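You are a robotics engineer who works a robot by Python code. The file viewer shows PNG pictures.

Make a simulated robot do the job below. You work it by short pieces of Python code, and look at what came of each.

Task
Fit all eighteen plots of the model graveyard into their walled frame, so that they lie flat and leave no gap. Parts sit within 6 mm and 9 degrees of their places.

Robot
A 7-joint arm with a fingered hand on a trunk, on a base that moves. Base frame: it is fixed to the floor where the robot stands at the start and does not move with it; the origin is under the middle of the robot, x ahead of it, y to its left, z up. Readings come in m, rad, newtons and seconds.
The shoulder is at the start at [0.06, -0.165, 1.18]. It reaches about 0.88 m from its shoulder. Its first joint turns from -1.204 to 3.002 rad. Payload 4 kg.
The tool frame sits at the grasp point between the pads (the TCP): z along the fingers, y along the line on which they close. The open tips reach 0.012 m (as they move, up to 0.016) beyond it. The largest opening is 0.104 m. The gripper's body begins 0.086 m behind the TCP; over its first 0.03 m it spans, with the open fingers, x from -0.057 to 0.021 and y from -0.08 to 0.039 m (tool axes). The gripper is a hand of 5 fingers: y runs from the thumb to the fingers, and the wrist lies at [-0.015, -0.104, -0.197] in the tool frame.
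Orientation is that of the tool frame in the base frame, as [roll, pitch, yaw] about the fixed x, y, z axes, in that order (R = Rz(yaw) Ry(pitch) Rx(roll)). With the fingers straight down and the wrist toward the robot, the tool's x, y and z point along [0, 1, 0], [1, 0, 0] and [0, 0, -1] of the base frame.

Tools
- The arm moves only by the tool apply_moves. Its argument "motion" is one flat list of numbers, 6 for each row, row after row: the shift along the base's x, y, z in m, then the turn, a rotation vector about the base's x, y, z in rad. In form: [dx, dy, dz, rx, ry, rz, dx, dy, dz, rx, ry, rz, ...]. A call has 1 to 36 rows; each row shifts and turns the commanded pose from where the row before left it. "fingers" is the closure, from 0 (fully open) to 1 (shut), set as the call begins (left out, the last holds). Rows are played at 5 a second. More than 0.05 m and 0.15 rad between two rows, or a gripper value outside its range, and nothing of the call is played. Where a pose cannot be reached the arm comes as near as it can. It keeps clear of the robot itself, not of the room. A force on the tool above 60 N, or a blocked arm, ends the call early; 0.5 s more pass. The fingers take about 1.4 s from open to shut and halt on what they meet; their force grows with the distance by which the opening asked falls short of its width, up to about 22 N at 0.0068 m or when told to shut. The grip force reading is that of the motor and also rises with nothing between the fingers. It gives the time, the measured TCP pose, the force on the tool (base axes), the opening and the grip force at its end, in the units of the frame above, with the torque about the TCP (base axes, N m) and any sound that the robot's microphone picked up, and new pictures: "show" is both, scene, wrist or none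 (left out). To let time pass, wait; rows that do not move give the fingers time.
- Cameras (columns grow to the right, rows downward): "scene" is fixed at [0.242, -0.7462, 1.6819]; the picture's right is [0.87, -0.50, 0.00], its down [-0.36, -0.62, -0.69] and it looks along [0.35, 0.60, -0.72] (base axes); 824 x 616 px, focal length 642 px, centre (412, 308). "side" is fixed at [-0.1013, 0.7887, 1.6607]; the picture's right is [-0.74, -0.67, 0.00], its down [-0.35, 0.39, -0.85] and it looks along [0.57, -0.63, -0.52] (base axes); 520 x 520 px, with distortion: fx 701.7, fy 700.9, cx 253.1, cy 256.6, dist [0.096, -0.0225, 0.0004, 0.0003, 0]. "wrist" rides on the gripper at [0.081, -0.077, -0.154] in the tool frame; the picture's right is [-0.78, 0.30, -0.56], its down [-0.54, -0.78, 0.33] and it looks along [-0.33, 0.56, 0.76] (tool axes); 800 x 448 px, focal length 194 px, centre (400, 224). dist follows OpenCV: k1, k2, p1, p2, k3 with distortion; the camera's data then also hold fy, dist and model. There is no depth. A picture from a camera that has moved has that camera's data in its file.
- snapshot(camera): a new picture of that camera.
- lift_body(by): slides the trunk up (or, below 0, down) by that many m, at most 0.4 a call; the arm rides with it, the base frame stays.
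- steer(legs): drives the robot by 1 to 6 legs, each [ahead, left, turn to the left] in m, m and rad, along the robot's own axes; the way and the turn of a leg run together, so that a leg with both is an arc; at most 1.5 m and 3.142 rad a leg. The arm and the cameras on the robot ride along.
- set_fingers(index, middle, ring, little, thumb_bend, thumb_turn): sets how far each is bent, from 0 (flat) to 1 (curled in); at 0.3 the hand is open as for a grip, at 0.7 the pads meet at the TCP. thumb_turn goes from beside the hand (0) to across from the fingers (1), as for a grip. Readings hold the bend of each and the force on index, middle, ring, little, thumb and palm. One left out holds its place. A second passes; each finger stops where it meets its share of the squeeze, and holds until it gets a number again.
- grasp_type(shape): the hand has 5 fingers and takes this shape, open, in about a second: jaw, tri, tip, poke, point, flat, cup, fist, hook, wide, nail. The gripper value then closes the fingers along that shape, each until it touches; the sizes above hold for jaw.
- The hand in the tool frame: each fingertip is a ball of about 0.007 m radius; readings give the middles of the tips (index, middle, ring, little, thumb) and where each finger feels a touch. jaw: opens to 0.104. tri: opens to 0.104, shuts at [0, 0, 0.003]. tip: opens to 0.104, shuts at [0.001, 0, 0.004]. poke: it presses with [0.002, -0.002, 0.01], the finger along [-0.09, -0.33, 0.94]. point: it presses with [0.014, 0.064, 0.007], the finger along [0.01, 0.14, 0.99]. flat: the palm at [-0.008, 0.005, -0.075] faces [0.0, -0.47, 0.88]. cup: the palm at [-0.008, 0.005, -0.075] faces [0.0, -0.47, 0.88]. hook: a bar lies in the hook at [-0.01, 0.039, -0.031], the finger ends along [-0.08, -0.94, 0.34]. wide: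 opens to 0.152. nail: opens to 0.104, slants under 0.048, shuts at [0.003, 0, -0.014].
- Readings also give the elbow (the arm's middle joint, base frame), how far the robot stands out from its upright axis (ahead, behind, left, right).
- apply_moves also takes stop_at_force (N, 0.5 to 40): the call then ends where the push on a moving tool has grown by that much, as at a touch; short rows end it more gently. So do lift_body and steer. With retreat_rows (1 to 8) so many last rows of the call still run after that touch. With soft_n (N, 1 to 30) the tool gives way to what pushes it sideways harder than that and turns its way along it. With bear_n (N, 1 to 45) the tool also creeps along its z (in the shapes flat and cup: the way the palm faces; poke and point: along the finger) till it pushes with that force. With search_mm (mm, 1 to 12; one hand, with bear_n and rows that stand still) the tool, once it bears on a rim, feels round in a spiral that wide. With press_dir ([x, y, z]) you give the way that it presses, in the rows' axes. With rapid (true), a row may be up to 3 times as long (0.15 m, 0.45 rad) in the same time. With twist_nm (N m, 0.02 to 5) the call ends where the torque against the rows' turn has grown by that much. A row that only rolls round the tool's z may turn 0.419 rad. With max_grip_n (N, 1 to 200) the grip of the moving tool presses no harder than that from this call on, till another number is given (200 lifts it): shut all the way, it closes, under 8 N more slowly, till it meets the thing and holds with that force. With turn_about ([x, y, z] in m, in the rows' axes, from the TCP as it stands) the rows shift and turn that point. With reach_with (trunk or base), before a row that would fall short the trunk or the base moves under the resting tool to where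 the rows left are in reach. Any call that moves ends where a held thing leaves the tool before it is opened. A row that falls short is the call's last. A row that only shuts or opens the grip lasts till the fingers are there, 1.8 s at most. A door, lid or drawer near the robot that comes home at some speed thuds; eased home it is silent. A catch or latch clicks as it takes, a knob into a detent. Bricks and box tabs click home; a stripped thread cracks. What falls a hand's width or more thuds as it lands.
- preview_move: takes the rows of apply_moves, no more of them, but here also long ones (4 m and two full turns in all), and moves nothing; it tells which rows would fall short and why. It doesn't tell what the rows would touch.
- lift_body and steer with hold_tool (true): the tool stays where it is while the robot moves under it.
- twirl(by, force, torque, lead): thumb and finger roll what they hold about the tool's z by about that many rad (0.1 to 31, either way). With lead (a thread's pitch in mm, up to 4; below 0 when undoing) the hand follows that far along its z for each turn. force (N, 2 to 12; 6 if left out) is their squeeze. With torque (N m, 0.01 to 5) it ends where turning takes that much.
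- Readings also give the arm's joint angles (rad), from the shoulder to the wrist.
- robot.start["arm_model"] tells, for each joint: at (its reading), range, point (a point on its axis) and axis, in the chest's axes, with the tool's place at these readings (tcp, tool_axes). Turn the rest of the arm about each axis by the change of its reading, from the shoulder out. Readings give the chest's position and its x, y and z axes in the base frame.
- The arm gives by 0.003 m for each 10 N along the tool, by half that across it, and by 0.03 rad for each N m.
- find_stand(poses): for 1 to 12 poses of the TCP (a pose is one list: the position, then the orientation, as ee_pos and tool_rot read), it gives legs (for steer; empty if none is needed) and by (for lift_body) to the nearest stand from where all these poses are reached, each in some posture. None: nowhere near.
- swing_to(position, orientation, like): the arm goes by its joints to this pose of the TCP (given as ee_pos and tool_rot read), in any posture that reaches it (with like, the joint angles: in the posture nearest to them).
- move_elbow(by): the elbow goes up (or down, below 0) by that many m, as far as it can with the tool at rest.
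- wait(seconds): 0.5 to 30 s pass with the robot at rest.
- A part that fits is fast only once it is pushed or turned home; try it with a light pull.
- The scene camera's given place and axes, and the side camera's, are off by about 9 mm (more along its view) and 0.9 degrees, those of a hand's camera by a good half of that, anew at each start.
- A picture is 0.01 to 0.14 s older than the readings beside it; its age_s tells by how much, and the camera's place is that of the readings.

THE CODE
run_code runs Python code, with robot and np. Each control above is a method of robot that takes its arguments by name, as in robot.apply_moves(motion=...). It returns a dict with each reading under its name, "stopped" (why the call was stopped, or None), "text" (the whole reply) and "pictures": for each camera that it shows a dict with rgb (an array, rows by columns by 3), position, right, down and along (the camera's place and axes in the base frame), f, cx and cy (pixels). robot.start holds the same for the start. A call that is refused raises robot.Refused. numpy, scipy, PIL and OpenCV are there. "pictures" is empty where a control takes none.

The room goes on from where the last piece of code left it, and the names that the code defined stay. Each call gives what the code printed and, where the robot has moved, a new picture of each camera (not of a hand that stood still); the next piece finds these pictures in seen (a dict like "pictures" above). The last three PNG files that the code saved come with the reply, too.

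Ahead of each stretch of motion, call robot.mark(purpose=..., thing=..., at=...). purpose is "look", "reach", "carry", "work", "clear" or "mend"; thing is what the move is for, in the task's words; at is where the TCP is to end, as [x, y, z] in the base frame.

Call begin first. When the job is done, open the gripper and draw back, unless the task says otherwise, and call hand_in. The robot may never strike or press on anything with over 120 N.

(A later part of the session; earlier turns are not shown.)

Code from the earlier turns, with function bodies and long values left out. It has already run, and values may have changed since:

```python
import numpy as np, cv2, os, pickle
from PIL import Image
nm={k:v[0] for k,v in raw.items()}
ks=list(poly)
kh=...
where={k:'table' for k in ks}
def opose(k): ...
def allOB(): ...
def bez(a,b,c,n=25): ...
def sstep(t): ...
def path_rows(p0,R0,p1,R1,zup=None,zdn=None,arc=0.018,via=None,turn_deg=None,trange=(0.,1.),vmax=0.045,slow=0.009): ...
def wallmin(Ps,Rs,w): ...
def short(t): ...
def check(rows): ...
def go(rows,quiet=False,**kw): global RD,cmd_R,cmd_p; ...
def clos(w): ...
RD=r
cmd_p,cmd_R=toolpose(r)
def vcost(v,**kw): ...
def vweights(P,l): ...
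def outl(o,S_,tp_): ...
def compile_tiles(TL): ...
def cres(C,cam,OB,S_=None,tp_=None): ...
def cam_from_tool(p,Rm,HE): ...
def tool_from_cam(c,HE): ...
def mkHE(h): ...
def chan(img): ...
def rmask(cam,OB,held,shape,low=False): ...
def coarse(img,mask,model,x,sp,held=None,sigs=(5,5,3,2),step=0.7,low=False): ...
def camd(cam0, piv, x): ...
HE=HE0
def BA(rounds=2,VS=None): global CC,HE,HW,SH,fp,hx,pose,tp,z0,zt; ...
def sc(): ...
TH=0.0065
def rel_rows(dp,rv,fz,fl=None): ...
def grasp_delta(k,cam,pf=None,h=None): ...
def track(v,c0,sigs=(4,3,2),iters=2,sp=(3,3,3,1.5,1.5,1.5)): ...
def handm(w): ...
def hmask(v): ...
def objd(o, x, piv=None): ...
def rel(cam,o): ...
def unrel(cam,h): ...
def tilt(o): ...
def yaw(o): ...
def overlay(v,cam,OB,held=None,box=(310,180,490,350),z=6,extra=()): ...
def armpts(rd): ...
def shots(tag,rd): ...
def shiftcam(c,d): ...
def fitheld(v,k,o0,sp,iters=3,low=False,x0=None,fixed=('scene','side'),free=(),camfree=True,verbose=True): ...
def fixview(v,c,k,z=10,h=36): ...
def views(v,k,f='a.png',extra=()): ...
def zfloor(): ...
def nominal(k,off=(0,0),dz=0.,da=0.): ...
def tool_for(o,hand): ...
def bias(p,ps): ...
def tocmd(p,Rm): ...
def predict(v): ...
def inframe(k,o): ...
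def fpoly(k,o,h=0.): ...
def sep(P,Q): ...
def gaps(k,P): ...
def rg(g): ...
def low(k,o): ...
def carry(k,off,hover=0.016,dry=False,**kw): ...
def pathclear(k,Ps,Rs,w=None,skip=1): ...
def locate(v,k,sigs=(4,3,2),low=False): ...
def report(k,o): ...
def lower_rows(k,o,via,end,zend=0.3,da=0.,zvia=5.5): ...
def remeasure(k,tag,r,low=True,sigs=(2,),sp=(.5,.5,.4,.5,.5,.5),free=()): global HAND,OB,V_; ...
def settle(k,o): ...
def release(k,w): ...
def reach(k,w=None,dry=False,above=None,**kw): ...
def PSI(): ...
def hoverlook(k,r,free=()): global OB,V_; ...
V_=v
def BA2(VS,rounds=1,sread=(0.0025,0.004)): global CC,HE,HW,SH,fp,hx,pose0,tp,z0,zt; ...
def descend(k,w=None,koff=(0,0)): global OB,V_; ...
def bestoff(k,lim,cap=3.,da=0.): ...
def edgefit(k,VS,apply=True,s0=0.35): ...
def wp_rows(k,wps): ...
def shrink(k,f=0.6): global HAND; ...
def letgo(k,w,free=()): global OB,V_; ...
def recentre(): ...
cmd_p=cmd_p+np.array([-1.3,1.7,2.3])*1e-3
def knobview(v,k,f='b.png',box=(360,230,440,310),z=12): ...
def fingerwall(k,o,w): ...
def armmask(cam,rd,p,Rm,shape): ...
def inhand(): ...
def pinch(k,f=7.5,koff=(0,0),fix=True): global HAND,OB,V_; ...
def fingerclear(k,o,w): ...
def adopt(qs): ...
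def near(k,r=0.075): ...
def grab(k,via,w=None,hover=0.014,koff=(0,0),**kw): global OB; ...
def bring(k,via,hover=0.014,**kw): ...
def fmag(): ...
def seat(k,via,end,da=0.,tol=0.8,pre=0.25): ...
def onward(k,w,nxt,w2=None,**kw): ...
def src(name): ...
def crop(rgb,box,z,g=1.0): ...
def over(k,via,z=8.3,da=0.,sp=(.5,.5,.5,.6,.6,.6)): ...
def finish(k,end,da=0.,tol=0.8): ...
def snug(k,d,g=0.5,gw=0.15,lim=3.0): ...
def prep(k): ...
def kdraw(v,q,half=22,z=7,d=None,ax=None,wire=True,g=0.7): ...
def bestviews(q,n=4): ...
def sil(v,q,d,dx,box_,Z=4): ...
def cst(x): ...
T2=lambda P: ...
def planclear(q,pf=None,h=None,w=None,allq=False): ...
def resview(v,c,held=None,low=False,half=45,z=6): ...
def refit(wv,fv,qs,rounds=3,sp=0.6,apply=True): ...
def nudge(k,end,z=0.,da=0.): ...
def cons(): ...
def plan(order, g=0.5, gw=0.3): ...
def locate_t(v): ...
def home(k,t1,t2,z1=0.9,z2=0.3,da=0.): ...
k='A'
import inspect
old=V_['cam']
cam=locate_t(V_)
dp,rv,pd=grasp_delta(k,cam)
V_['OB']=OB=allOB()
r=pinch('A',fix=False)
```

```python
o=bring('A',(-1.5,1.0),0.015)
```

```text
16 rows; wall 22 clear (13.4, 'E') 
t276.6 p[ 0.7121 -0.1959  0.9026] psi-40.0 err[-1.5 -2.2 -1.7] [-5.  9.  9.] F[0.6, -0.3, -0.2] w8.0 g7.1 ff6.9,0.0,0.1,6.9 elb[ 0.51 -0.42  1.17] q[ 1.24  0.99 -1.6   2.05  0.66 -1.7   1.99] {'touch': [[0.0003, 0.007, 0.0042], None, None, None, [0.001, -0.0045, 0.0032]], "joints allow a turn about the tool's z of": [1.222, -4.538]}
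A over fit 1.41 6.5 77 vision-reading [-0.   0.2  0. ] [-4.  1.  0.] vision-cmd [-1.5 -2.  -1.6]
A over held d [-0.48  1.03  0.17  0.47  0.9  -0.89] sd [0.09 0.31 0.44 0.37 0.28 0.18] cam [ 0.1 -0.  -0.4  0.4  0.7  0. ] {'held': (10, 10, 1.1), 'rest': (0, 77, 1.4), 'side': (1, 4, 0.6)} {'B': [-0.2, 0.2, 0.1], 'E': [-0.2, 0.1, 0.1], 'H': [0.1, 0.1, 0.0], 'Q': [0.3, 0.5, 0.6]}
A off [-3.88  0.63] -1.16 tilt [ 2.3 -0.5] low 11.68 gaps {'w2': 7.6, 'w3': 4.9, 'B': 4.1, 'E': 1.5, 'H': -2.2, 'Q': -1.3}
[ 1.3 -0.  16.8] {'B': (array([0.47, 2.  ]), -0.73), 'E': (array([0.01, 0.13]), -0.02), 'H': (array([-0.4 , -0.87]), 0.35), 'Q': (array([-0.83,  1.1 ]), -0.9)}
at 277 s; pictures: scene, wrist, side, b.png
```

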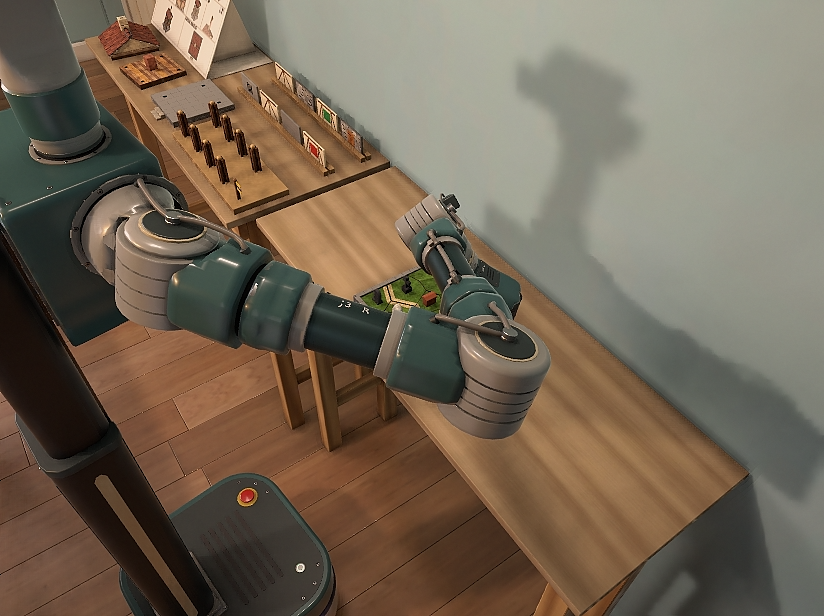

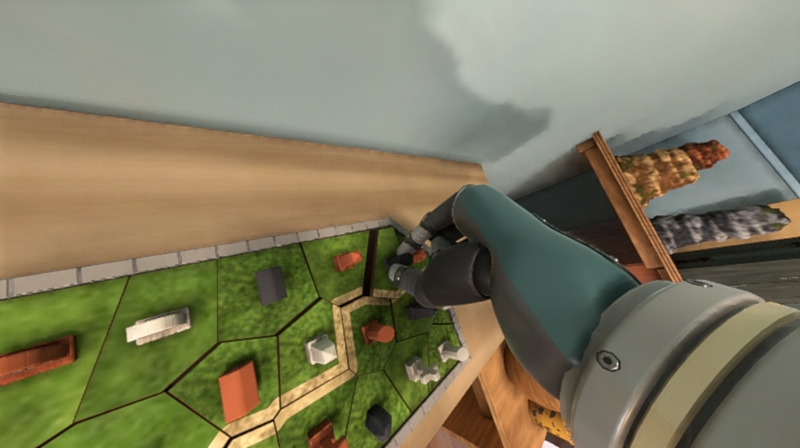

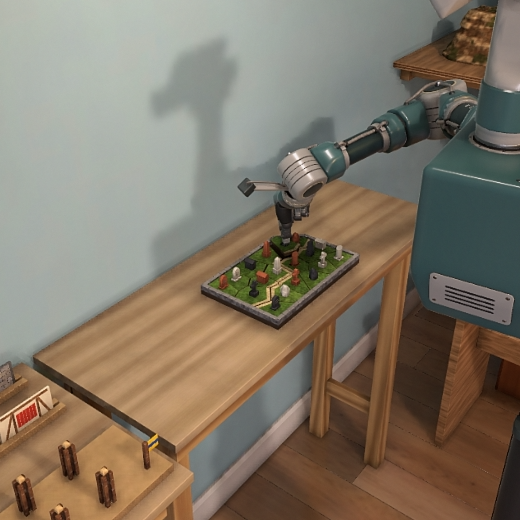

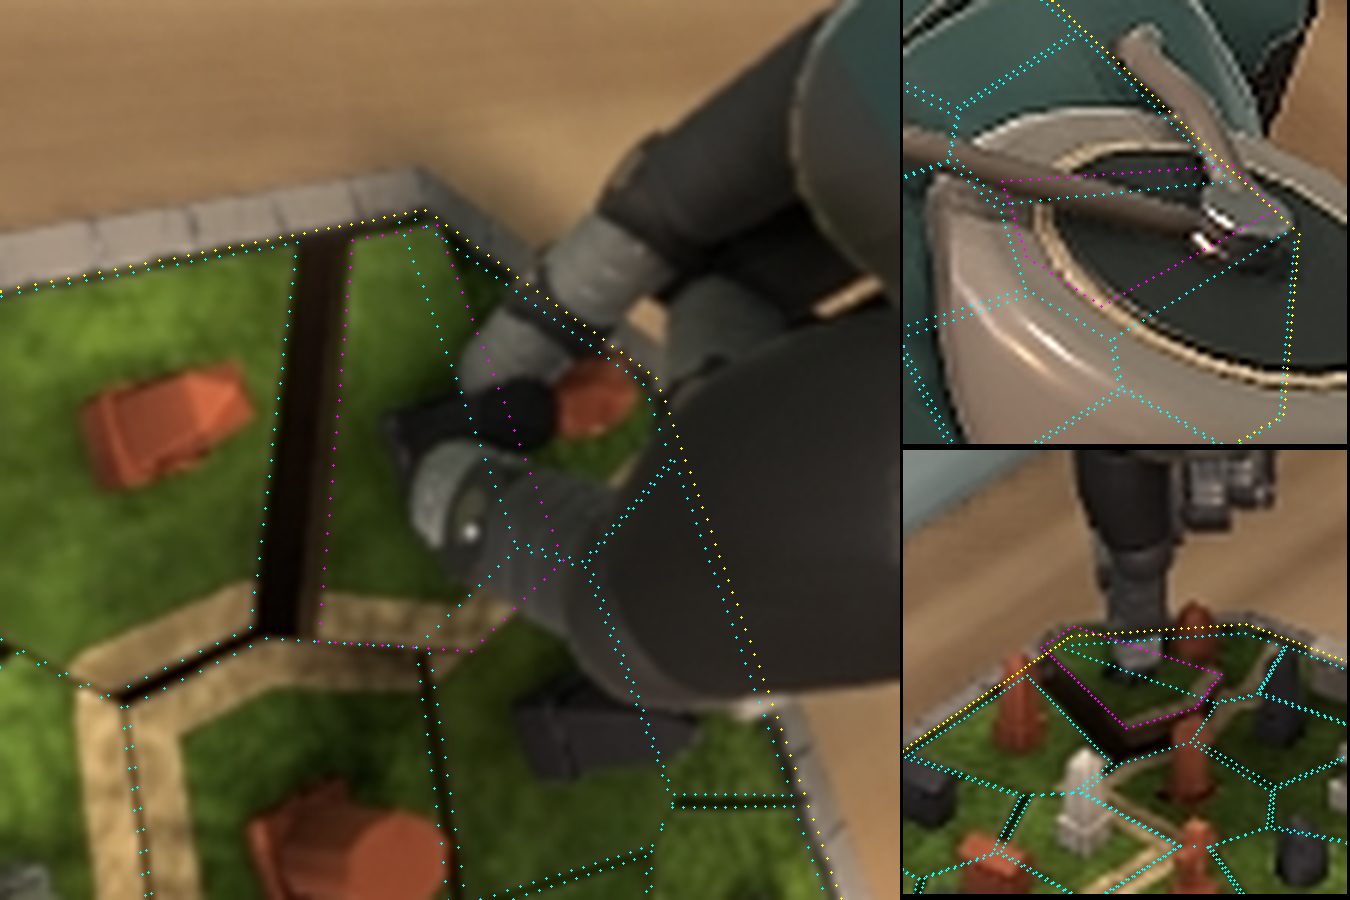

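```python
o=over('A',(-0.5,1.0),z=8.6)
```

```text
t277.4 p[ 0.7154 -0.1945  0.8987] psi-39.1 err[-1.  -1.5 -0.8] [-2.  2.  4.] F[-1.0, -0.5, 0.4] w8.0 g7.5 ff6.8,0.0,0.1,7.3 elb[ 0.51 -0.42  1.16] q[ 1.23  0.99 -1.61  2.06  0.61 -1.68  2.  ] {'touch': [[0.0004, 0.006, 0.0037], None, None, None, [0.0005, -0.0045, 0.0026]], "joints allow a turn about the tool's z of": [1.222, -4.538]}
A above fit 1.33 6.7 78 vision-reading [ 1.   0.5 -0.5] [-2.  4.  2.] vision-cmd [ 0.1 -1.  -1.2]
A above held d [ 0.02  0.25  0.02  0.41 -0.23 -0.12] sd [0.09 0.23 0.34 0.29 0.25 0.14] cam [ 0.1 -0.  -0.2  0.2  0.4  0. ] {'held': (10, 10, 0.8), 'rest': (0, 78, 1.3), 'side': (0, 4, 0.7)} {'B': [0.0, 0.0, 0.1], 'E': [0.3, -0.2, -0.2], 'H': [-0.0, -0.1, 0.2], 'Q': [-0.0, -0.0, 0.1]}
A off [1.2  2.19] -0.38 tilt [-0.9 -1. ] low 8.7 gaps {'w2': 5.0, 'w3': -0.6, 'B': 0.3, 'E': 3.2, 'H': 3.5, 'Q': 2.8}
{'B': (array([0.49, 2.03]), -0.59), 'E': (array([ 0.26, -0.07]), -0.47), 'H': (array([-0.44, -0.93]), 0.69), 'Q': (array([-0.85,  1.08]), -0.62)}
at 277 s; pictures: scene, wrist, side, a.png
```

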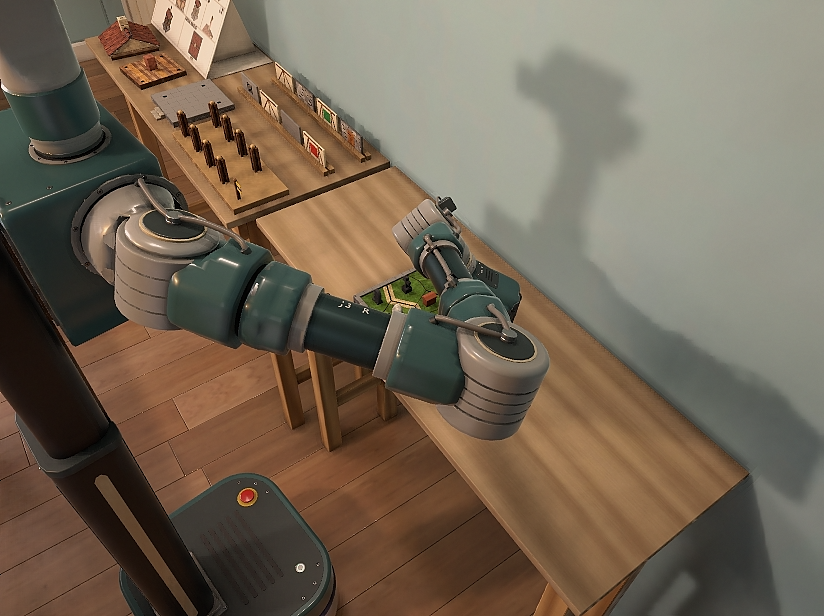

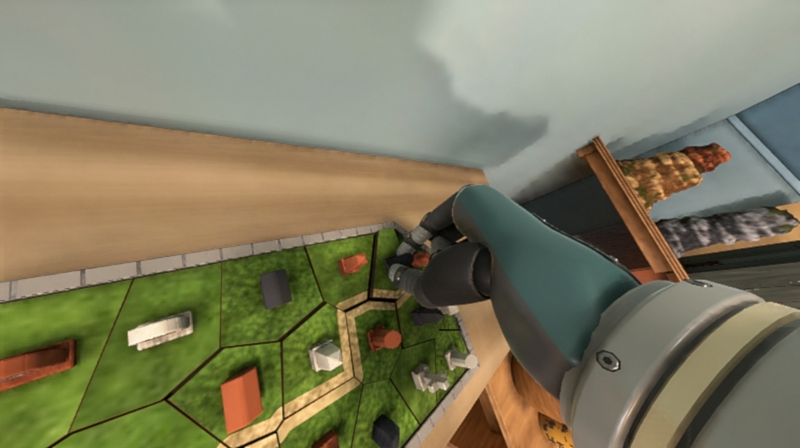

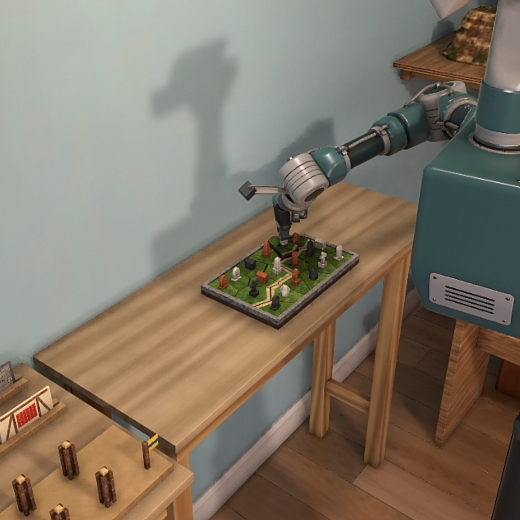

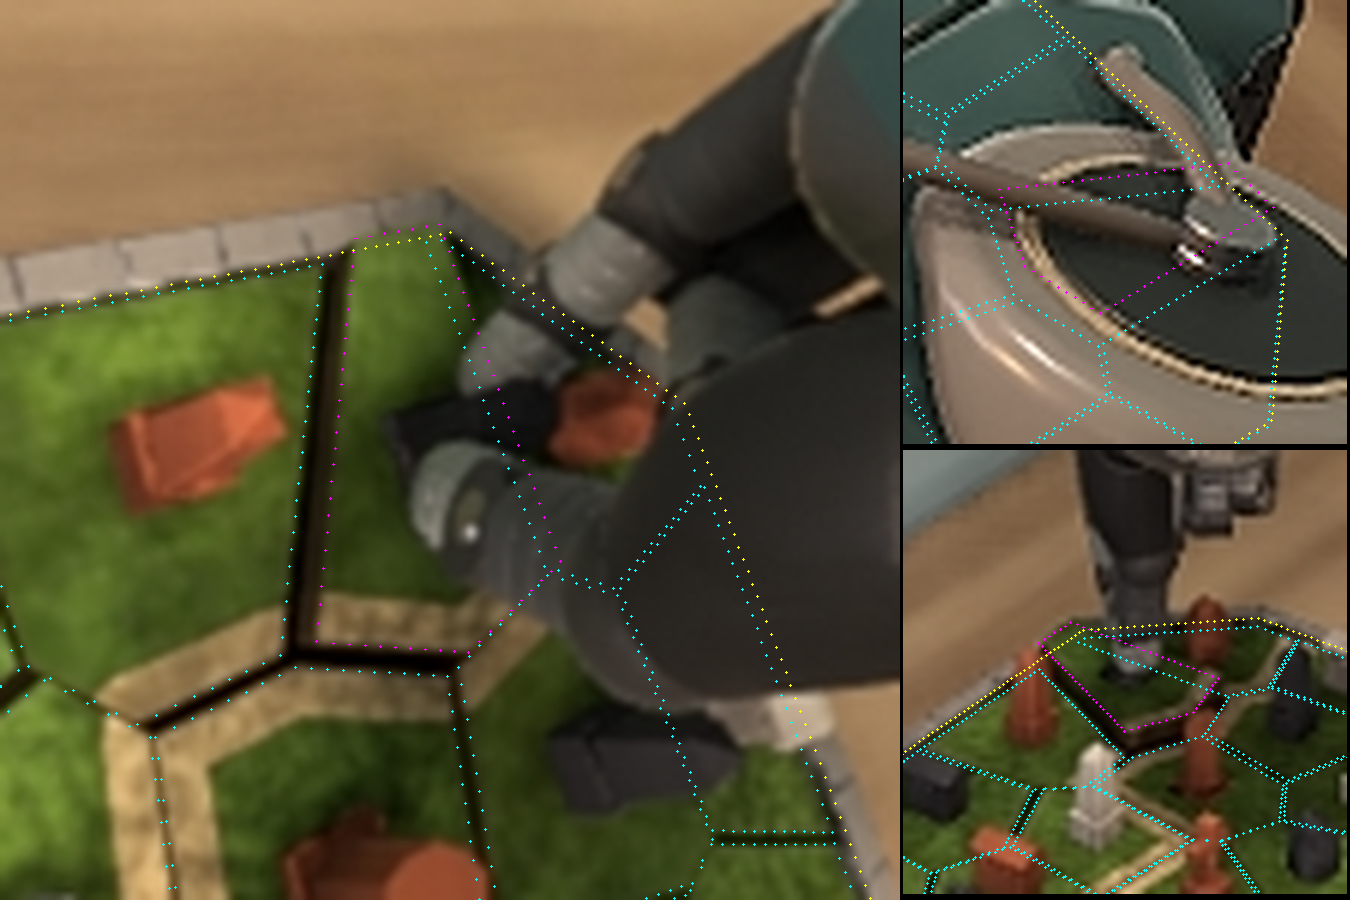

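```python
off=(-0.1,1.0); shrink(k,0.7)
r=go(wp_rows(k,[(off,8.6),(off,6.5),(off,3.8),(off,1.6)]),stop_at_force=5)
o=remeasure(k,'low',r,free=near(k)); adopt(near(k)); views(V_,k); print({q:inframe(q,opose(q)) for q in near(k)})
```

```text
t278.7 p[ 0.7149 -0.1959  0.8898] psi-39.0 err[-0.4 -1.8 -1.8] [-3.  1. -2.] F[0.3, 0.3, 0.0] w8.0 g8.0 ff6.9,0.0,0.0,6.9 elb[ 0.51 -0.42  1.15] q[ 1.22  0.98 -1.62  2.04  0.6  -1.68  2.  ] {'touch': [[0.0005, 0.0079, 0.0042], None, None, None, [0.0016, -0.0053, 0.0034]], "joints allow a turn about the tool's z of": [1.222, -4.538]}
A low fit 2.01 7.1 77 vision-reading [ 0.4  0.3 -0.7] [-4.  9. -0.] vision-cmd [-0.1 -1.5 -2.5]
A low held d [ 0.07  0.19 -0.32  0.24  0.16 -0.05] sd [0.09 0.25 0.35 0.33 0.25 0.14] cam [ 0.   0.2  0.3  0.3 -0.5  0.3] {'held': (10, 10, 0.8), 'rest': (0, 77, 1.8), 'side': (0, 4, 0.7)} {'B': [-0.1, 0.0, 0.2], 'E': [-0.1, -0.1, 0.0], 'H': [0.1, 0.2, 0.0], 'Q': [0.1, -0.0, 0.0]}
A off [-0.33  0.7 ] -0.56 tilt [ 0.4 -0.3] low -0.16 gaps {'w2': 5.1, 'w3': 1.1, 'B': 2.7, 'E': 2.1, 'H': 1.4, 'Q': 2.0}
{'B': (array([0.43, 2.04]), -0.28), 'E': (array([ 0.14, -0.15]), -0.46), 'H': (array([-0.33, -0.74]), 0.73), 'Q': (array([-0.72,  1.04]), -0.55)}
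at 279 s; pictures: scene, wrist, side, a.png
```

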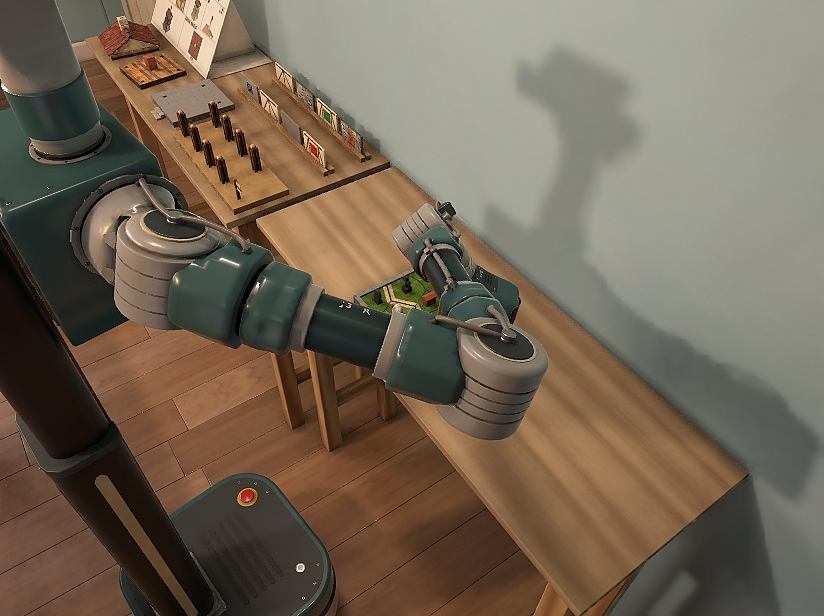

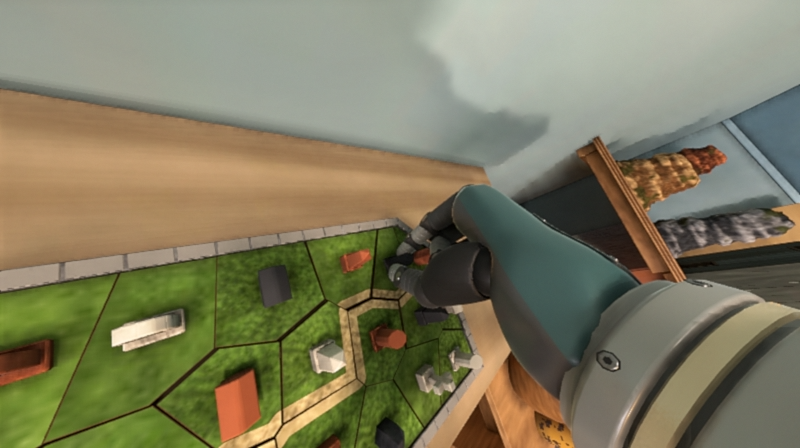

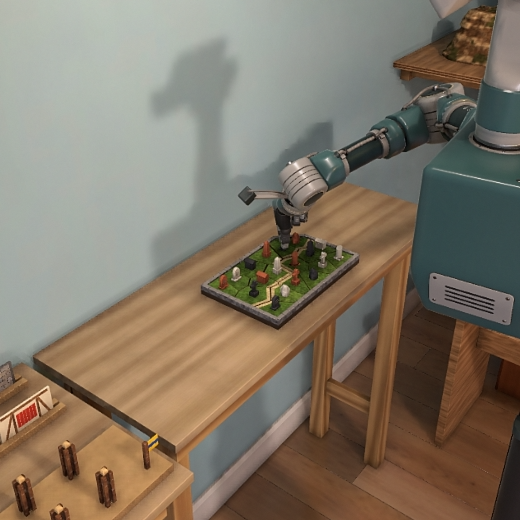

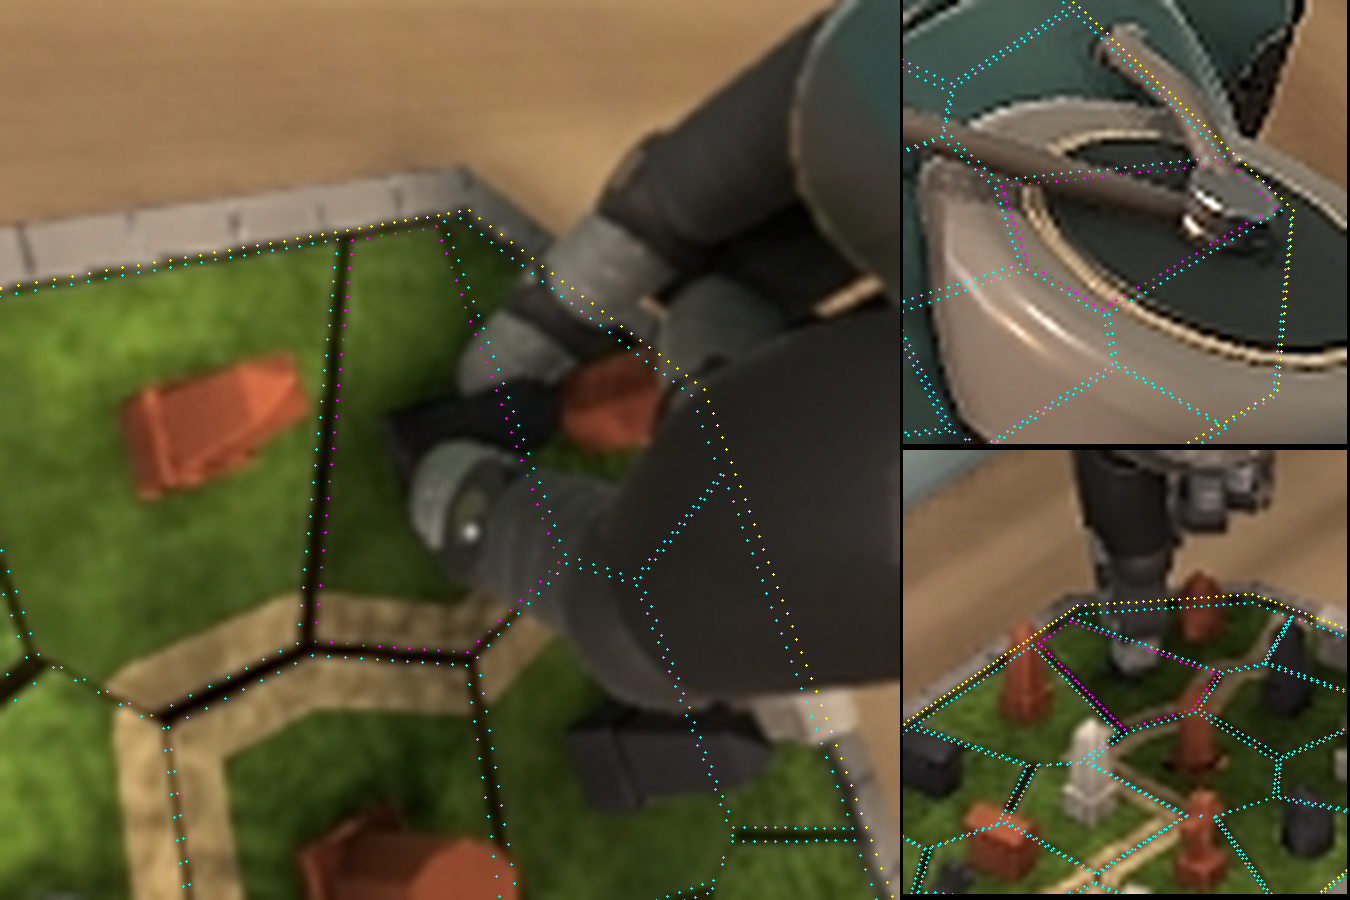

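```python
letgo('A',22,near('A'))
print(RD['contact_force'],RD['finger forces'])
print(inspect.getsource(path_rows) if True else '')
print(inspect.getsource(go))
```

```text
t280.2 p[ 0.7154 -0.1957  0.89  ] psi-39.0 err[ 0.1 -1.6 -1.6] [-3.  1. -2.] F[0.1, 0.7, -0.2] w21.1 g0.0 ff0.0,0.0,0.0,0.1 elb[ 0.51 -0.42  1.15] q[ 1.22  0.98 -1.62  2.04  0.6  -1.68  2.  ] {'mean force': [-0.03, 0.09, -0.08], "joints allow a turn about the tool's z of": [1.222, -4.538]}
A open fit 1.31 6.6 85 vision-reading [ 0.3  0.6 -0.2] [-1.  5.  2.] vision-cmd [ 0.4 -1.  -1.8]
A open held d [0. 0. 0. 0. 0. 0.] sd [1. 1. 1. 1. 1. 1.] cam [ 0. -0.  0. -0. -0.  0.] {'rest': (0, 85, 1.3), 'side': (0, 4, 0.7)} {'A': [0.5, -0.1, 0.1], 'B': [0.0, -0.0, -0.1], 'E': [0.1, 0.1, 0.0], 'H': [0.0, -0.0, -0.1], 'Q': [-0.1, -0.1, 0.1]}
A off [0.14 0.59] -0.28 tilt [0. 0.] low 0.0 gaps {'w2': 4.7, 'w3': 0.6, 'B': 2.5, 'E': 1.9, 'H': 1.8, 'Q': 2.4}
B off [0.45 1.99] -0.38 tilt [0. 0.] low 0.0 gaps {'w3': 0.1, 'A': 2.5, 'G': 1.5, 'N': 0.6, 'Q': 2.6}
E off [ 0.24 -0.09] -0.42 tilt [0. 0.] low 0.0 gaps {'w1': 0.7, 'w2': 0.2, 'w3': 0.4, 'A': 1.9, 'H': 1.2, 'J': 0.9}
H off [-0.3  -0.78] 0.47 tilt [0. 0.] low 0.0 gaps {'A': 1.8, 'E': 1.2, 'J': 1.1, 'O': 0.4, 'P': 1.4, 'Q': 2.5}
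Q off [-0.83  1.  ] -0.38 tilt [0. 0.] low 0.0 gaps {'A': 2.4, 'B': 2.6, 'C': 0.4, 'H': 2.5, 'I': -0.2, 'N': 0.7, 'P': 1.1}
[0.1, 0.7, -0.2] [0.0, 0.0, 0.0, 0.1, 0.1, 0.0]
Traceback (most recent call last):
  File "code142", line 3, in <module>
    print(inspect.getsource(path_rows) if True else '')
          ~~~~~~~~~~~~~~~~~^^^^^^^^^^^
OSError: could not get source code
at 280 s; pictures: scene, wrist, side, b.png
```

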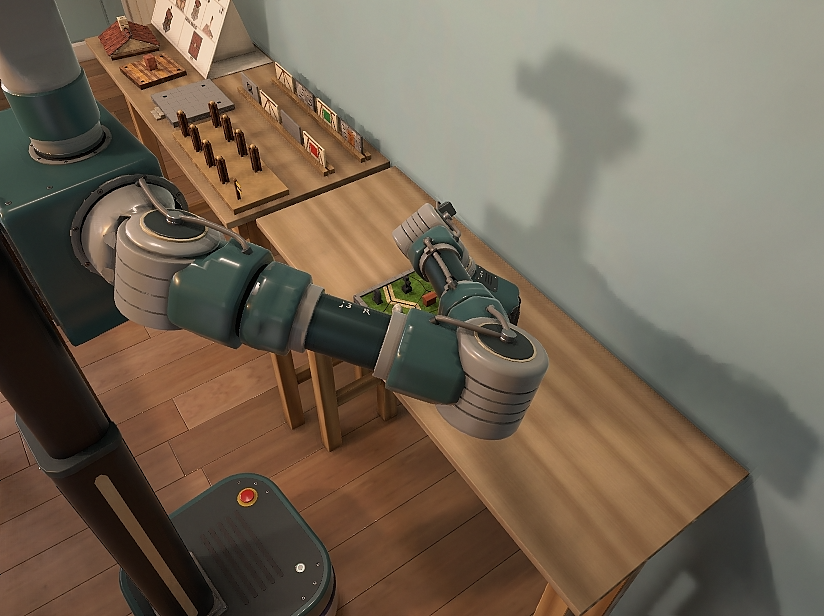

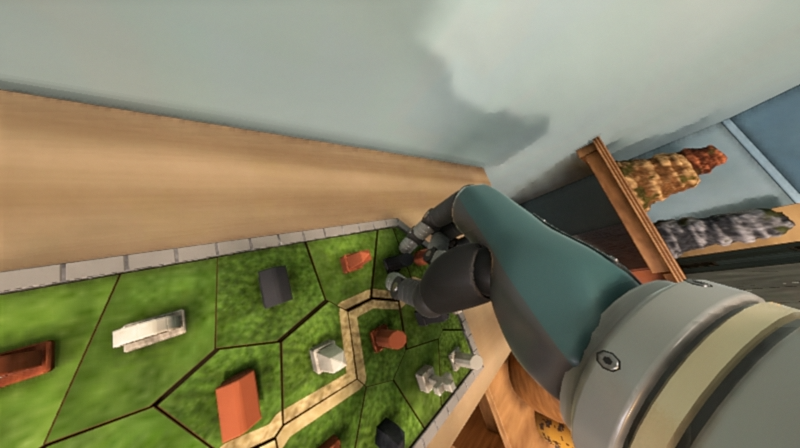

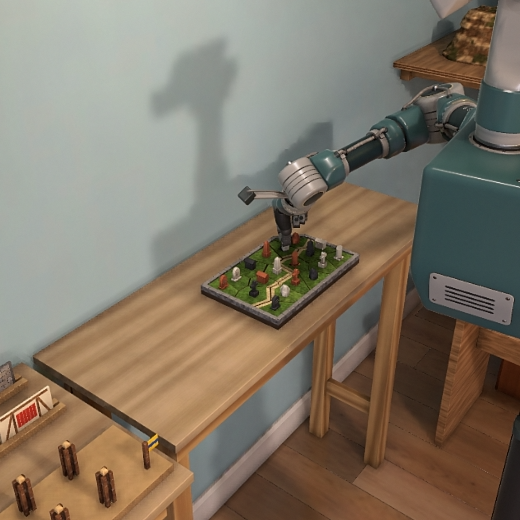

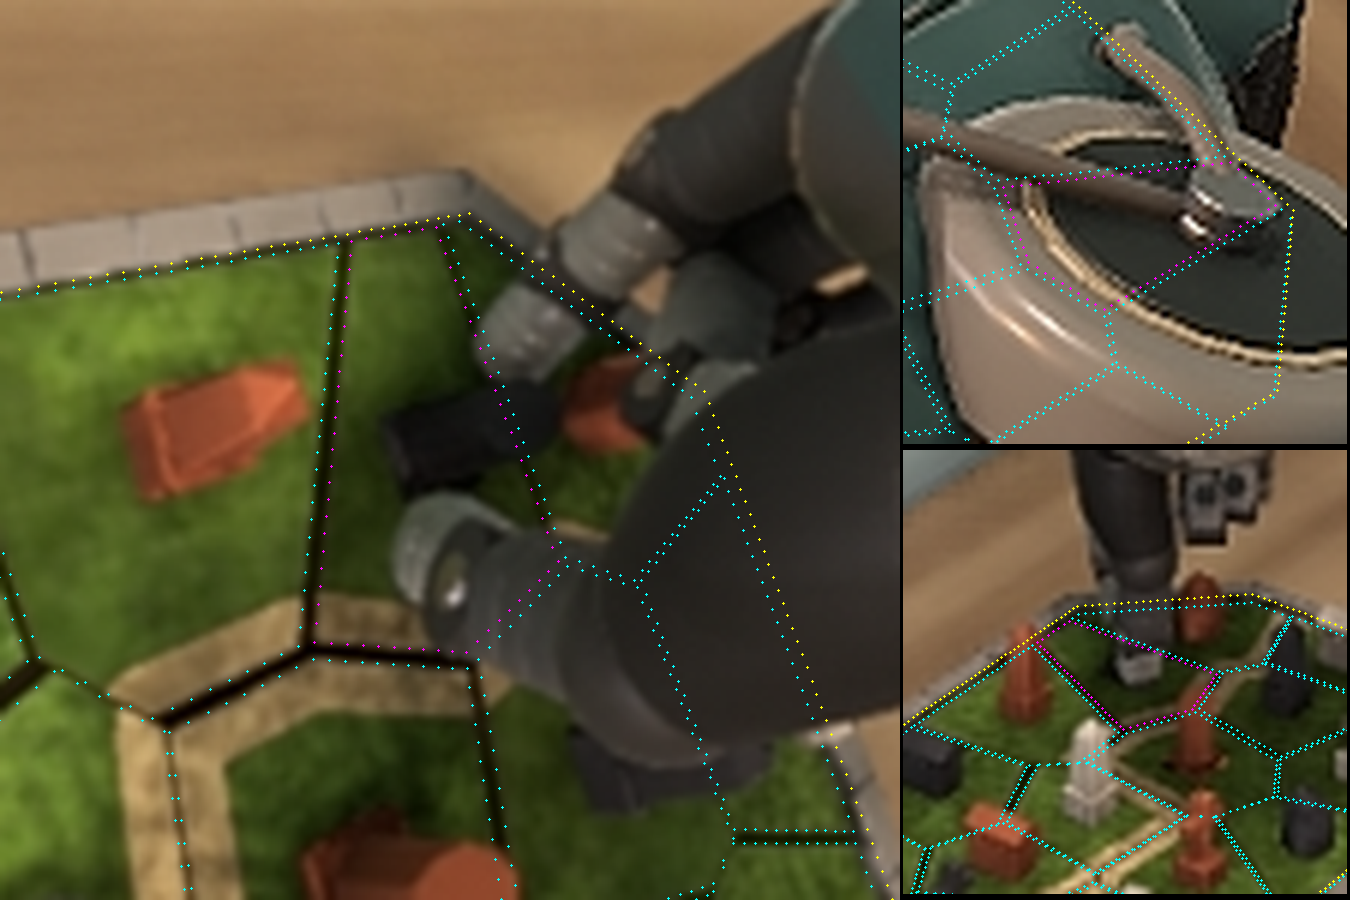

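```python
up=np.array([[0,0,0.008,0,0,0],[0,0,0.017,0,0,0],[-0.003,0,0.022,0,0,0],[-0.008,-0.002,0.018,0,0,0]])
d=np.array([-0.105,-0.04,0.065]); back=np.array([np.r_[d*f,0,0,0] for f in [.14,.22,.26,.22,.11,.05]])
rows=np.vstack([up,back]); Ps=cmd_p+np.cumsum(rows[:,:3],0); Rs=[cmd_R]*len(Ps)
print(Ps.round(3)); print('wall',wallmin(Ps[:4],Rs[:4],22),wallmin(Ps[4:],Rs[4:],104))
print(robot.preview_move(motion=rows.ravel().tolist())['text'])
print('tallest top',zfloor()+TH+max(kh.values()))
print(pathclear(None,np.vstack([cmd_p,Ps[:4]]),[cmd_R]*5,22,skip=0))
```

```text
[[ 0.715 -0.194  0.9  ]
 [ 0.715 -0.194  0.917]
 [ 0.712 -0.194  0.939]
 [ 0.704 -0.196  0.957]
 [ 0.69  -0.202  0.966]
 [ 0.667 -0.21   0.98 ]
 [ 0.639 -0.221  0.997]
 [ 0.616 -0.23   1.011]
 [ 0.605 -0.234  1.018]
 [ 0.599 -0.236  1.022]]
wall 124.31540829351341 137.7926628618651
would fall short: row 9, 10 (row 9: joint 4 at its end (1 is at the shoulder); short by 0.008 m and 0.0 rad; the last pose is in reach with the trunk moved by -0.1 m; with reach_with the robot looks for a place from which the rows are in reach)
fingertips at the last pose, as now bent (base frame): [[0.614, -0.248, 1.018], [0.59, -0.238, 1.068], [0.577, -0.248, 1.079], [0.57, -0.256, 1.084], [0.585, -0.225, 1.016]]
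tallest top 0.9110066383558084
(3.9, 'A')
at 280 s; pictures: scene, wrist, side
```

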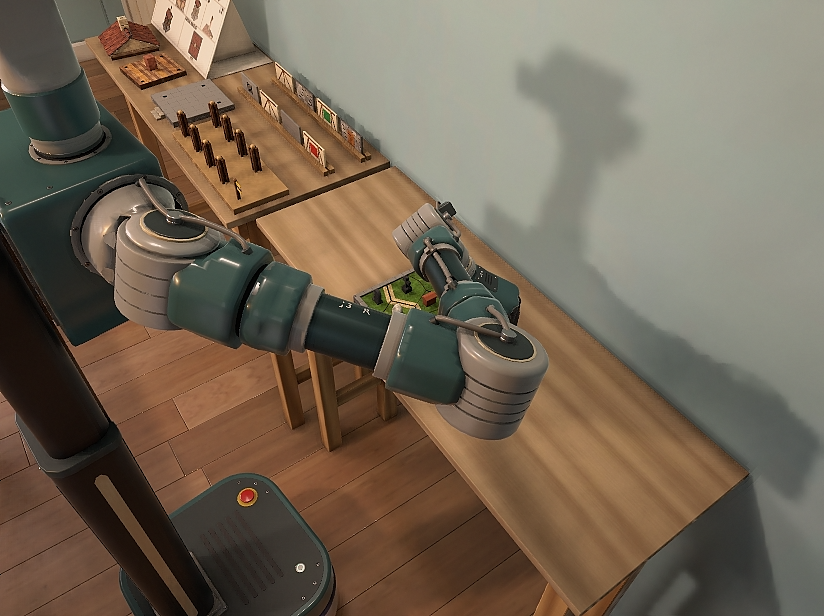

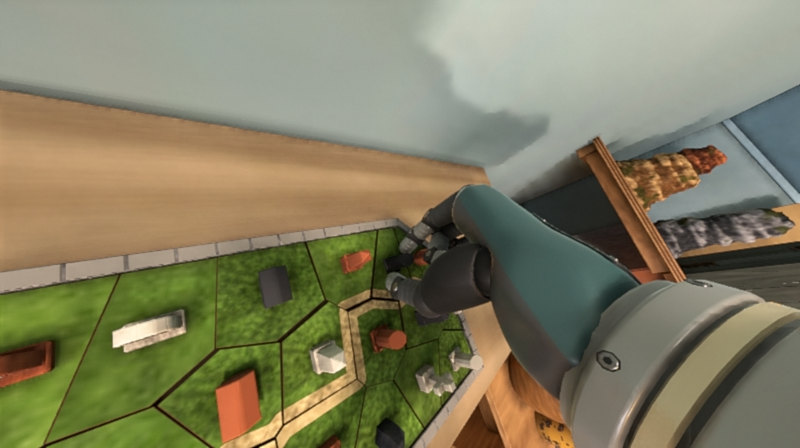

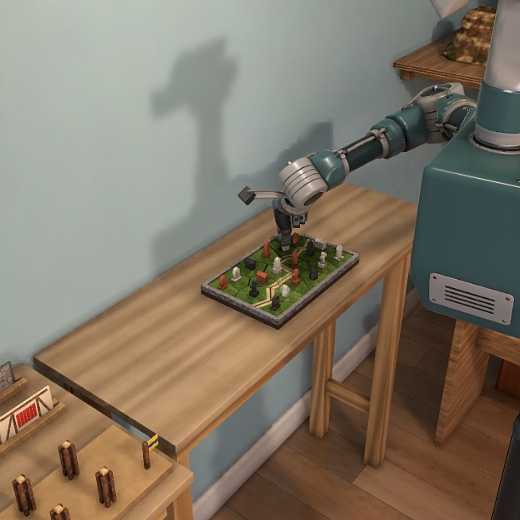

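```python
up=np.array([[0,0,0.008,0,0,0],[0,0,0.017,0,0,0],[-0.002,-0.001,0.022,0,0,0],[-0.005,-0.005,0.018,0,0,0]])
d=np.array([-0.055,-0.08,0.06]); back=np.array([np.r_[d*f,0,0,0] for f in [.14,.22,.26,.22,.11,.05]])
rows=np.vstack([up,back]); Ps=cmd_p+np.cumsum(rows[:,:3],0)
t=check(rows); print(Ps[-1],repr(t))
if not t:
    robot.mark(purpose='clear',thing='plot with the '+nm['A'],at=[float(a) for a in Ps[-1]])
    r=go(up)
    if not r['stopped'] and max(r['finger forces'])<0.6:
        r=go(back,fingers=0.0)
        V_=v=shots('end',r); cam=locate(v,None); OB=fitheld(v,None,opose('A'),[1]*6,3,free=list(ks))
        for q in ks: report(q,OB[q])
        Image.fromarray(v['rgb'][170:448,130:440]).resize((1240,1112),Image.LANCZOS).save('a.png')
        Image.fromarray(v['fix']['side'][215:340,185:375]).resize((1330,875),Image.LANCZOS).save('b.png')
```

```text
[ 0.65334481 -0.28008075  1.0166303 ] ''
t281.6 p[ 0.7065 -0.2014  0.9564] psi-39.0 err[-1.8 -1.3 -0.2] [-3.  1. -2.] F[-0.4, 0.4, -0.1] w21.1 g0.0 ff0.0,0.0,0.1,0.1 elb[ 0.51 -0.44  1.19] q[ 1.34  1.04 -1.57  2.15  0.73 -1.78  1.95] {"joints allow a turn about the tool's z of": [1.047, -4.712]}
t283.2 p[ 0.6551 -0.2815  1.0162] psi-39.0 err[ 1.8 -1.4 -0.4] [-3.  1. -2.] F[0.7, 0.0, -0.3] w94.1 g0.1 ff0.1,0.0,0.0,0.1 elb[ 0.42 -0.5   1.21] q[ 1.41  1.38 -1.48  2.38  0.83 -1.77  1.79] {"joints allow a turn about the tool's z of": [1.222, -4.538]}
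end fit 1.17 7.1 91 vision-reading [0.3 1.9 1.2] [-5.  8.  1.] vision-cmd [2.1 0.4 0.8]
end held d [0. 0. 0. 0. 0. 0.] sd [1. 1. 1. 1. 1. 1.] cam [-0.2 -0.5 -0.5  0.4 -0.2 -0.1] {'rest': (0, 92, 0.8), 'scene': (0, 8, 0.5), 'side': (0, 6, 0.5)} {'A': [-0.1, -0.1, -0.0], 'B': [0.0, -0.3, -0.1], 'C': [-0.0, -0.1, -0.1], 'D': [-0.0, -0.0, -0.0], 'E': [-0.0, 0.2, 0.0], 'F': [-0.1, -0.2, -0.2], 'G': [0.3, -0.3, -0.1], 'H': [-0.3, -0.1, 0.0], 'I': [-0.4, -0.0, 0.1], 'J': [-0.0, 0.5, 0.1], 'K': [-0.1, -0.2, -0.1], 'L': [-0.3, -0.2, 0.2], 'M': [-0.1, -0.3, 0.2], 'N': [0.1, -0.3, -0.1], 'O': [-0.1, -0.0, 0.0], 'P': [0.0, 0.0, -0.1], 'Q': [-0.1, -0.3, 0.0], 'R': [0.0, 0.0, 0.0]}
A off [0.03 0.51] -0.36 tilt [0. 0.] low 0.0 gaps {'w2': 4.7, 'w3': 0.7, 'B': 2.7, 'E': 1.9, 'H': 1.7, 'Q': 2.3}
B off [0.43 1.7 ] -0.6 tilt [0. 0.] low 0.0 gaps {'w3': -0.0, 'A': 2.1, 'G': 1.7, 'N': 0.8, 'Q': 2.5}
C off [0.12 0.66] -0.42 tilt [0. 0.] low 0.0 gaps {'w0': 0.8, 'F': 0.6, 'I': 0.7, 'K': 1.5, 'N': 0.4, 'Q': 0.4}
D off [0.83 0.74] -0.24 tilt [0. 0.] low 0.0 gaps {'w3': -0.1, 'w4': -0.2, 'L': 1.3, 'M': 0.4}
E off [0.22 0.12] -0.33 tilt [0. 0.] low 0.0 gaps {'w1': 0.9, 'w2': 0.4, 'w3': 0.4, 'A': 1.7, 'H': 1.1, 'J': 1.0}
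F off [-0.08  0.24] -0.09 tilt [0. 0.] low 0.0 gaps {'w0': 0.6, 'C': 0.6, 'K': 1.5, 'L': 2.1, 'N': 5.4, 'R': 1.5}
G off [0.81 2.11] -0.05 tilt [0. 0.] low 0.0 gaps {'w3': -0.1, 'B': 1.2, 'K': 1.1, 'M': 0.6, 'N': 2.8}
H off [-0.58 -0.83] 0.5 tilt [0. 0.] low 0.0 gaps {'A': 2.1, 'E': 1.4, 'J': 1.0, 'O': 0.2, 'P': 1.2, 'Q': 2.6}
I off [0.2  0.77] 0.27 tilt [0. 0.] low 0.0 gaps {'w0': 0.9, 'C': 1.1, 'P': 1.4, 'Q': 0.2}
J off [ 0.76 -0.39] 0.03 tilt [0. 0.] low 0.0 gaps {'w1': 0.3, 'E': 0.7, 'H': 0.7, 'O': 1.9}
K off [0.16 0.41] -0.48 tilt [0. 0.] low 0.0 gaps {'C': 1.2, 'F': 1.3, 'G': 0.8, 'L': 0.9, 'M': 2.3, 'N': 0.8}
L off [0.65 0.11] -0.15 tilt [0. 0.] low 0.0 gaps {'w4': 0.7, 'D': 1.7, 'F': 1.6, 'K': 0.7, 'M': 1.1, 'R': 1.8}
M off [0.51 1.29] -0.09 tilt [0. 0.] low 0.0 gaps {'w3': 0.2, 'D': 0.8, 'G': 0.0, 'K': 1.7, 'L': 0.6}
N off [-0.36  0.3 ] -1.13 tilt [0. 0.] low 0.0 gaps {'B': 0.3, 'C': 0.3, 'F': 6.1, 'G': 2.6, 'K': 1.2, 'Q': 0.3}
O off [ 0.   -0.09] 0.27 tilt [0. 0.] low 0.0 gaps {'w0': 0.5, 'w1': 0.5, 'H': 0.6, 'J': 2.1, 'P': 1.2}
P off [-0.34  0.31] 0.23 tilt [0. 0.] low 0.0 gaps {'w0': 0.3, 'H': 1.4, 'I': 1.4, 'O': 1.2, 'Q': 1.1}
Q off [-0.96  0.69] -0.37 tilt [0. 0.] low 0.0 gaps {'A': 2.4, 'B': 2.7, 'C': 0.6, 'H': 2.2, 'I': -0.2, 'N': 1.0, 'P': 0.8}
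R off [-0.03  0.58] -0.33 tilt [0. 0.] low 0.0 gaps {'w0': 0.5, 'w4': 0.0, 'F': 1.2, 'L': 2.1}
Traceback (most recent call last):
  File "code144", line 12, in <module>
    Image.fromarray(v['rgb'][170:448,130:440]).resize((1240,1112),Image.LANCZOS).save('a.png')
    ~~~~~~~~~~~~~~~^^^^^^^^^^^^^^^^^^^^^^^^^^^
TypeError: Cannot handle this data type: (1, 1, 3), <f4
at 285 s; pictures: scene, wrist, side
```

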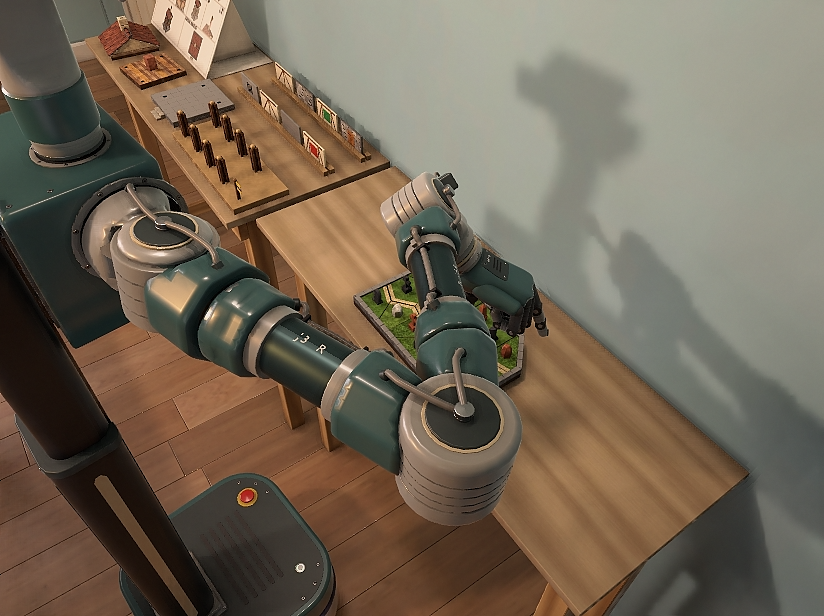

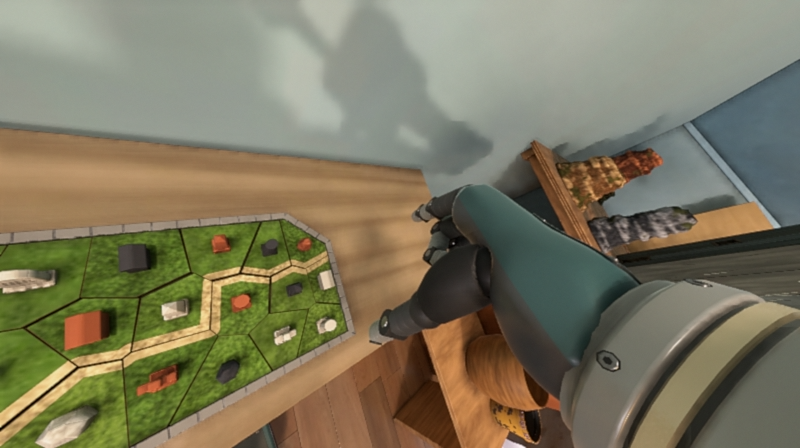

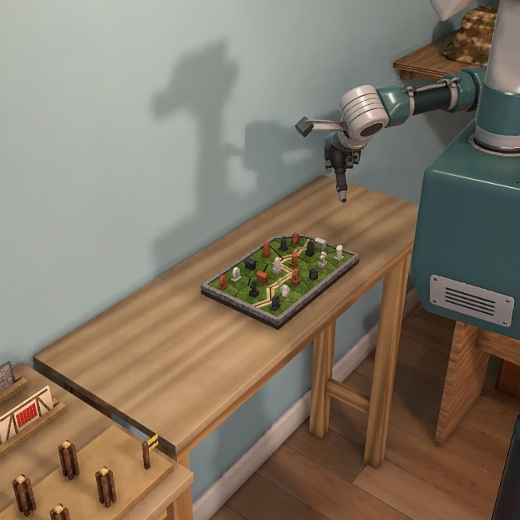

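```python
U=lambda a:Image.fromarray(np.clip(np.asarray(a),0,255).astype(np.uint8))
U(seen['wrist']['rgb'][195:448,0:370]).resize((1480,1012),Image.LANCZOS).save('a.png')
U(seen['side']['rgb'][220:335,192:368]).resize((1408,920),Image.LANCZOS).save('b.png')
s0=robot.start['pictures']
im=Image.new('RGB',(1400,900))
im.paste(U(s0['scene']['rgb'][0:230,70:420]).resize((700,460)),(0,0)); im.paste(U(seen['scene']['rgb'][0:230,70:420]).resize((700,460)),(700,0))
im.paste(U(s0['side']['rgb']).resize((440,440)),(0,460)); im.paste(U(seen['side']['rgb']).resize((440,440)),(700,460)); im.save('c.png')
print({q:where[q] for q in ks})
```

```text
{'A': 'frame', 'B': 'frame', 'C': 'frame', 'D': 'frame', 'E': 'frame', 'F': 'frame', 'G': 'frame', 'H': 'frame', 'I': 'frame', 'J': 'frame', 'K': 'frame', 'L': 'frame', 'M': 'frame', 'N': 'frame', 'O': 'frame', 'P': 'frame', 'Q': 'frame', 'R': 'frame'}
at 285 s; pictures: a.png, b.png, c.png
```

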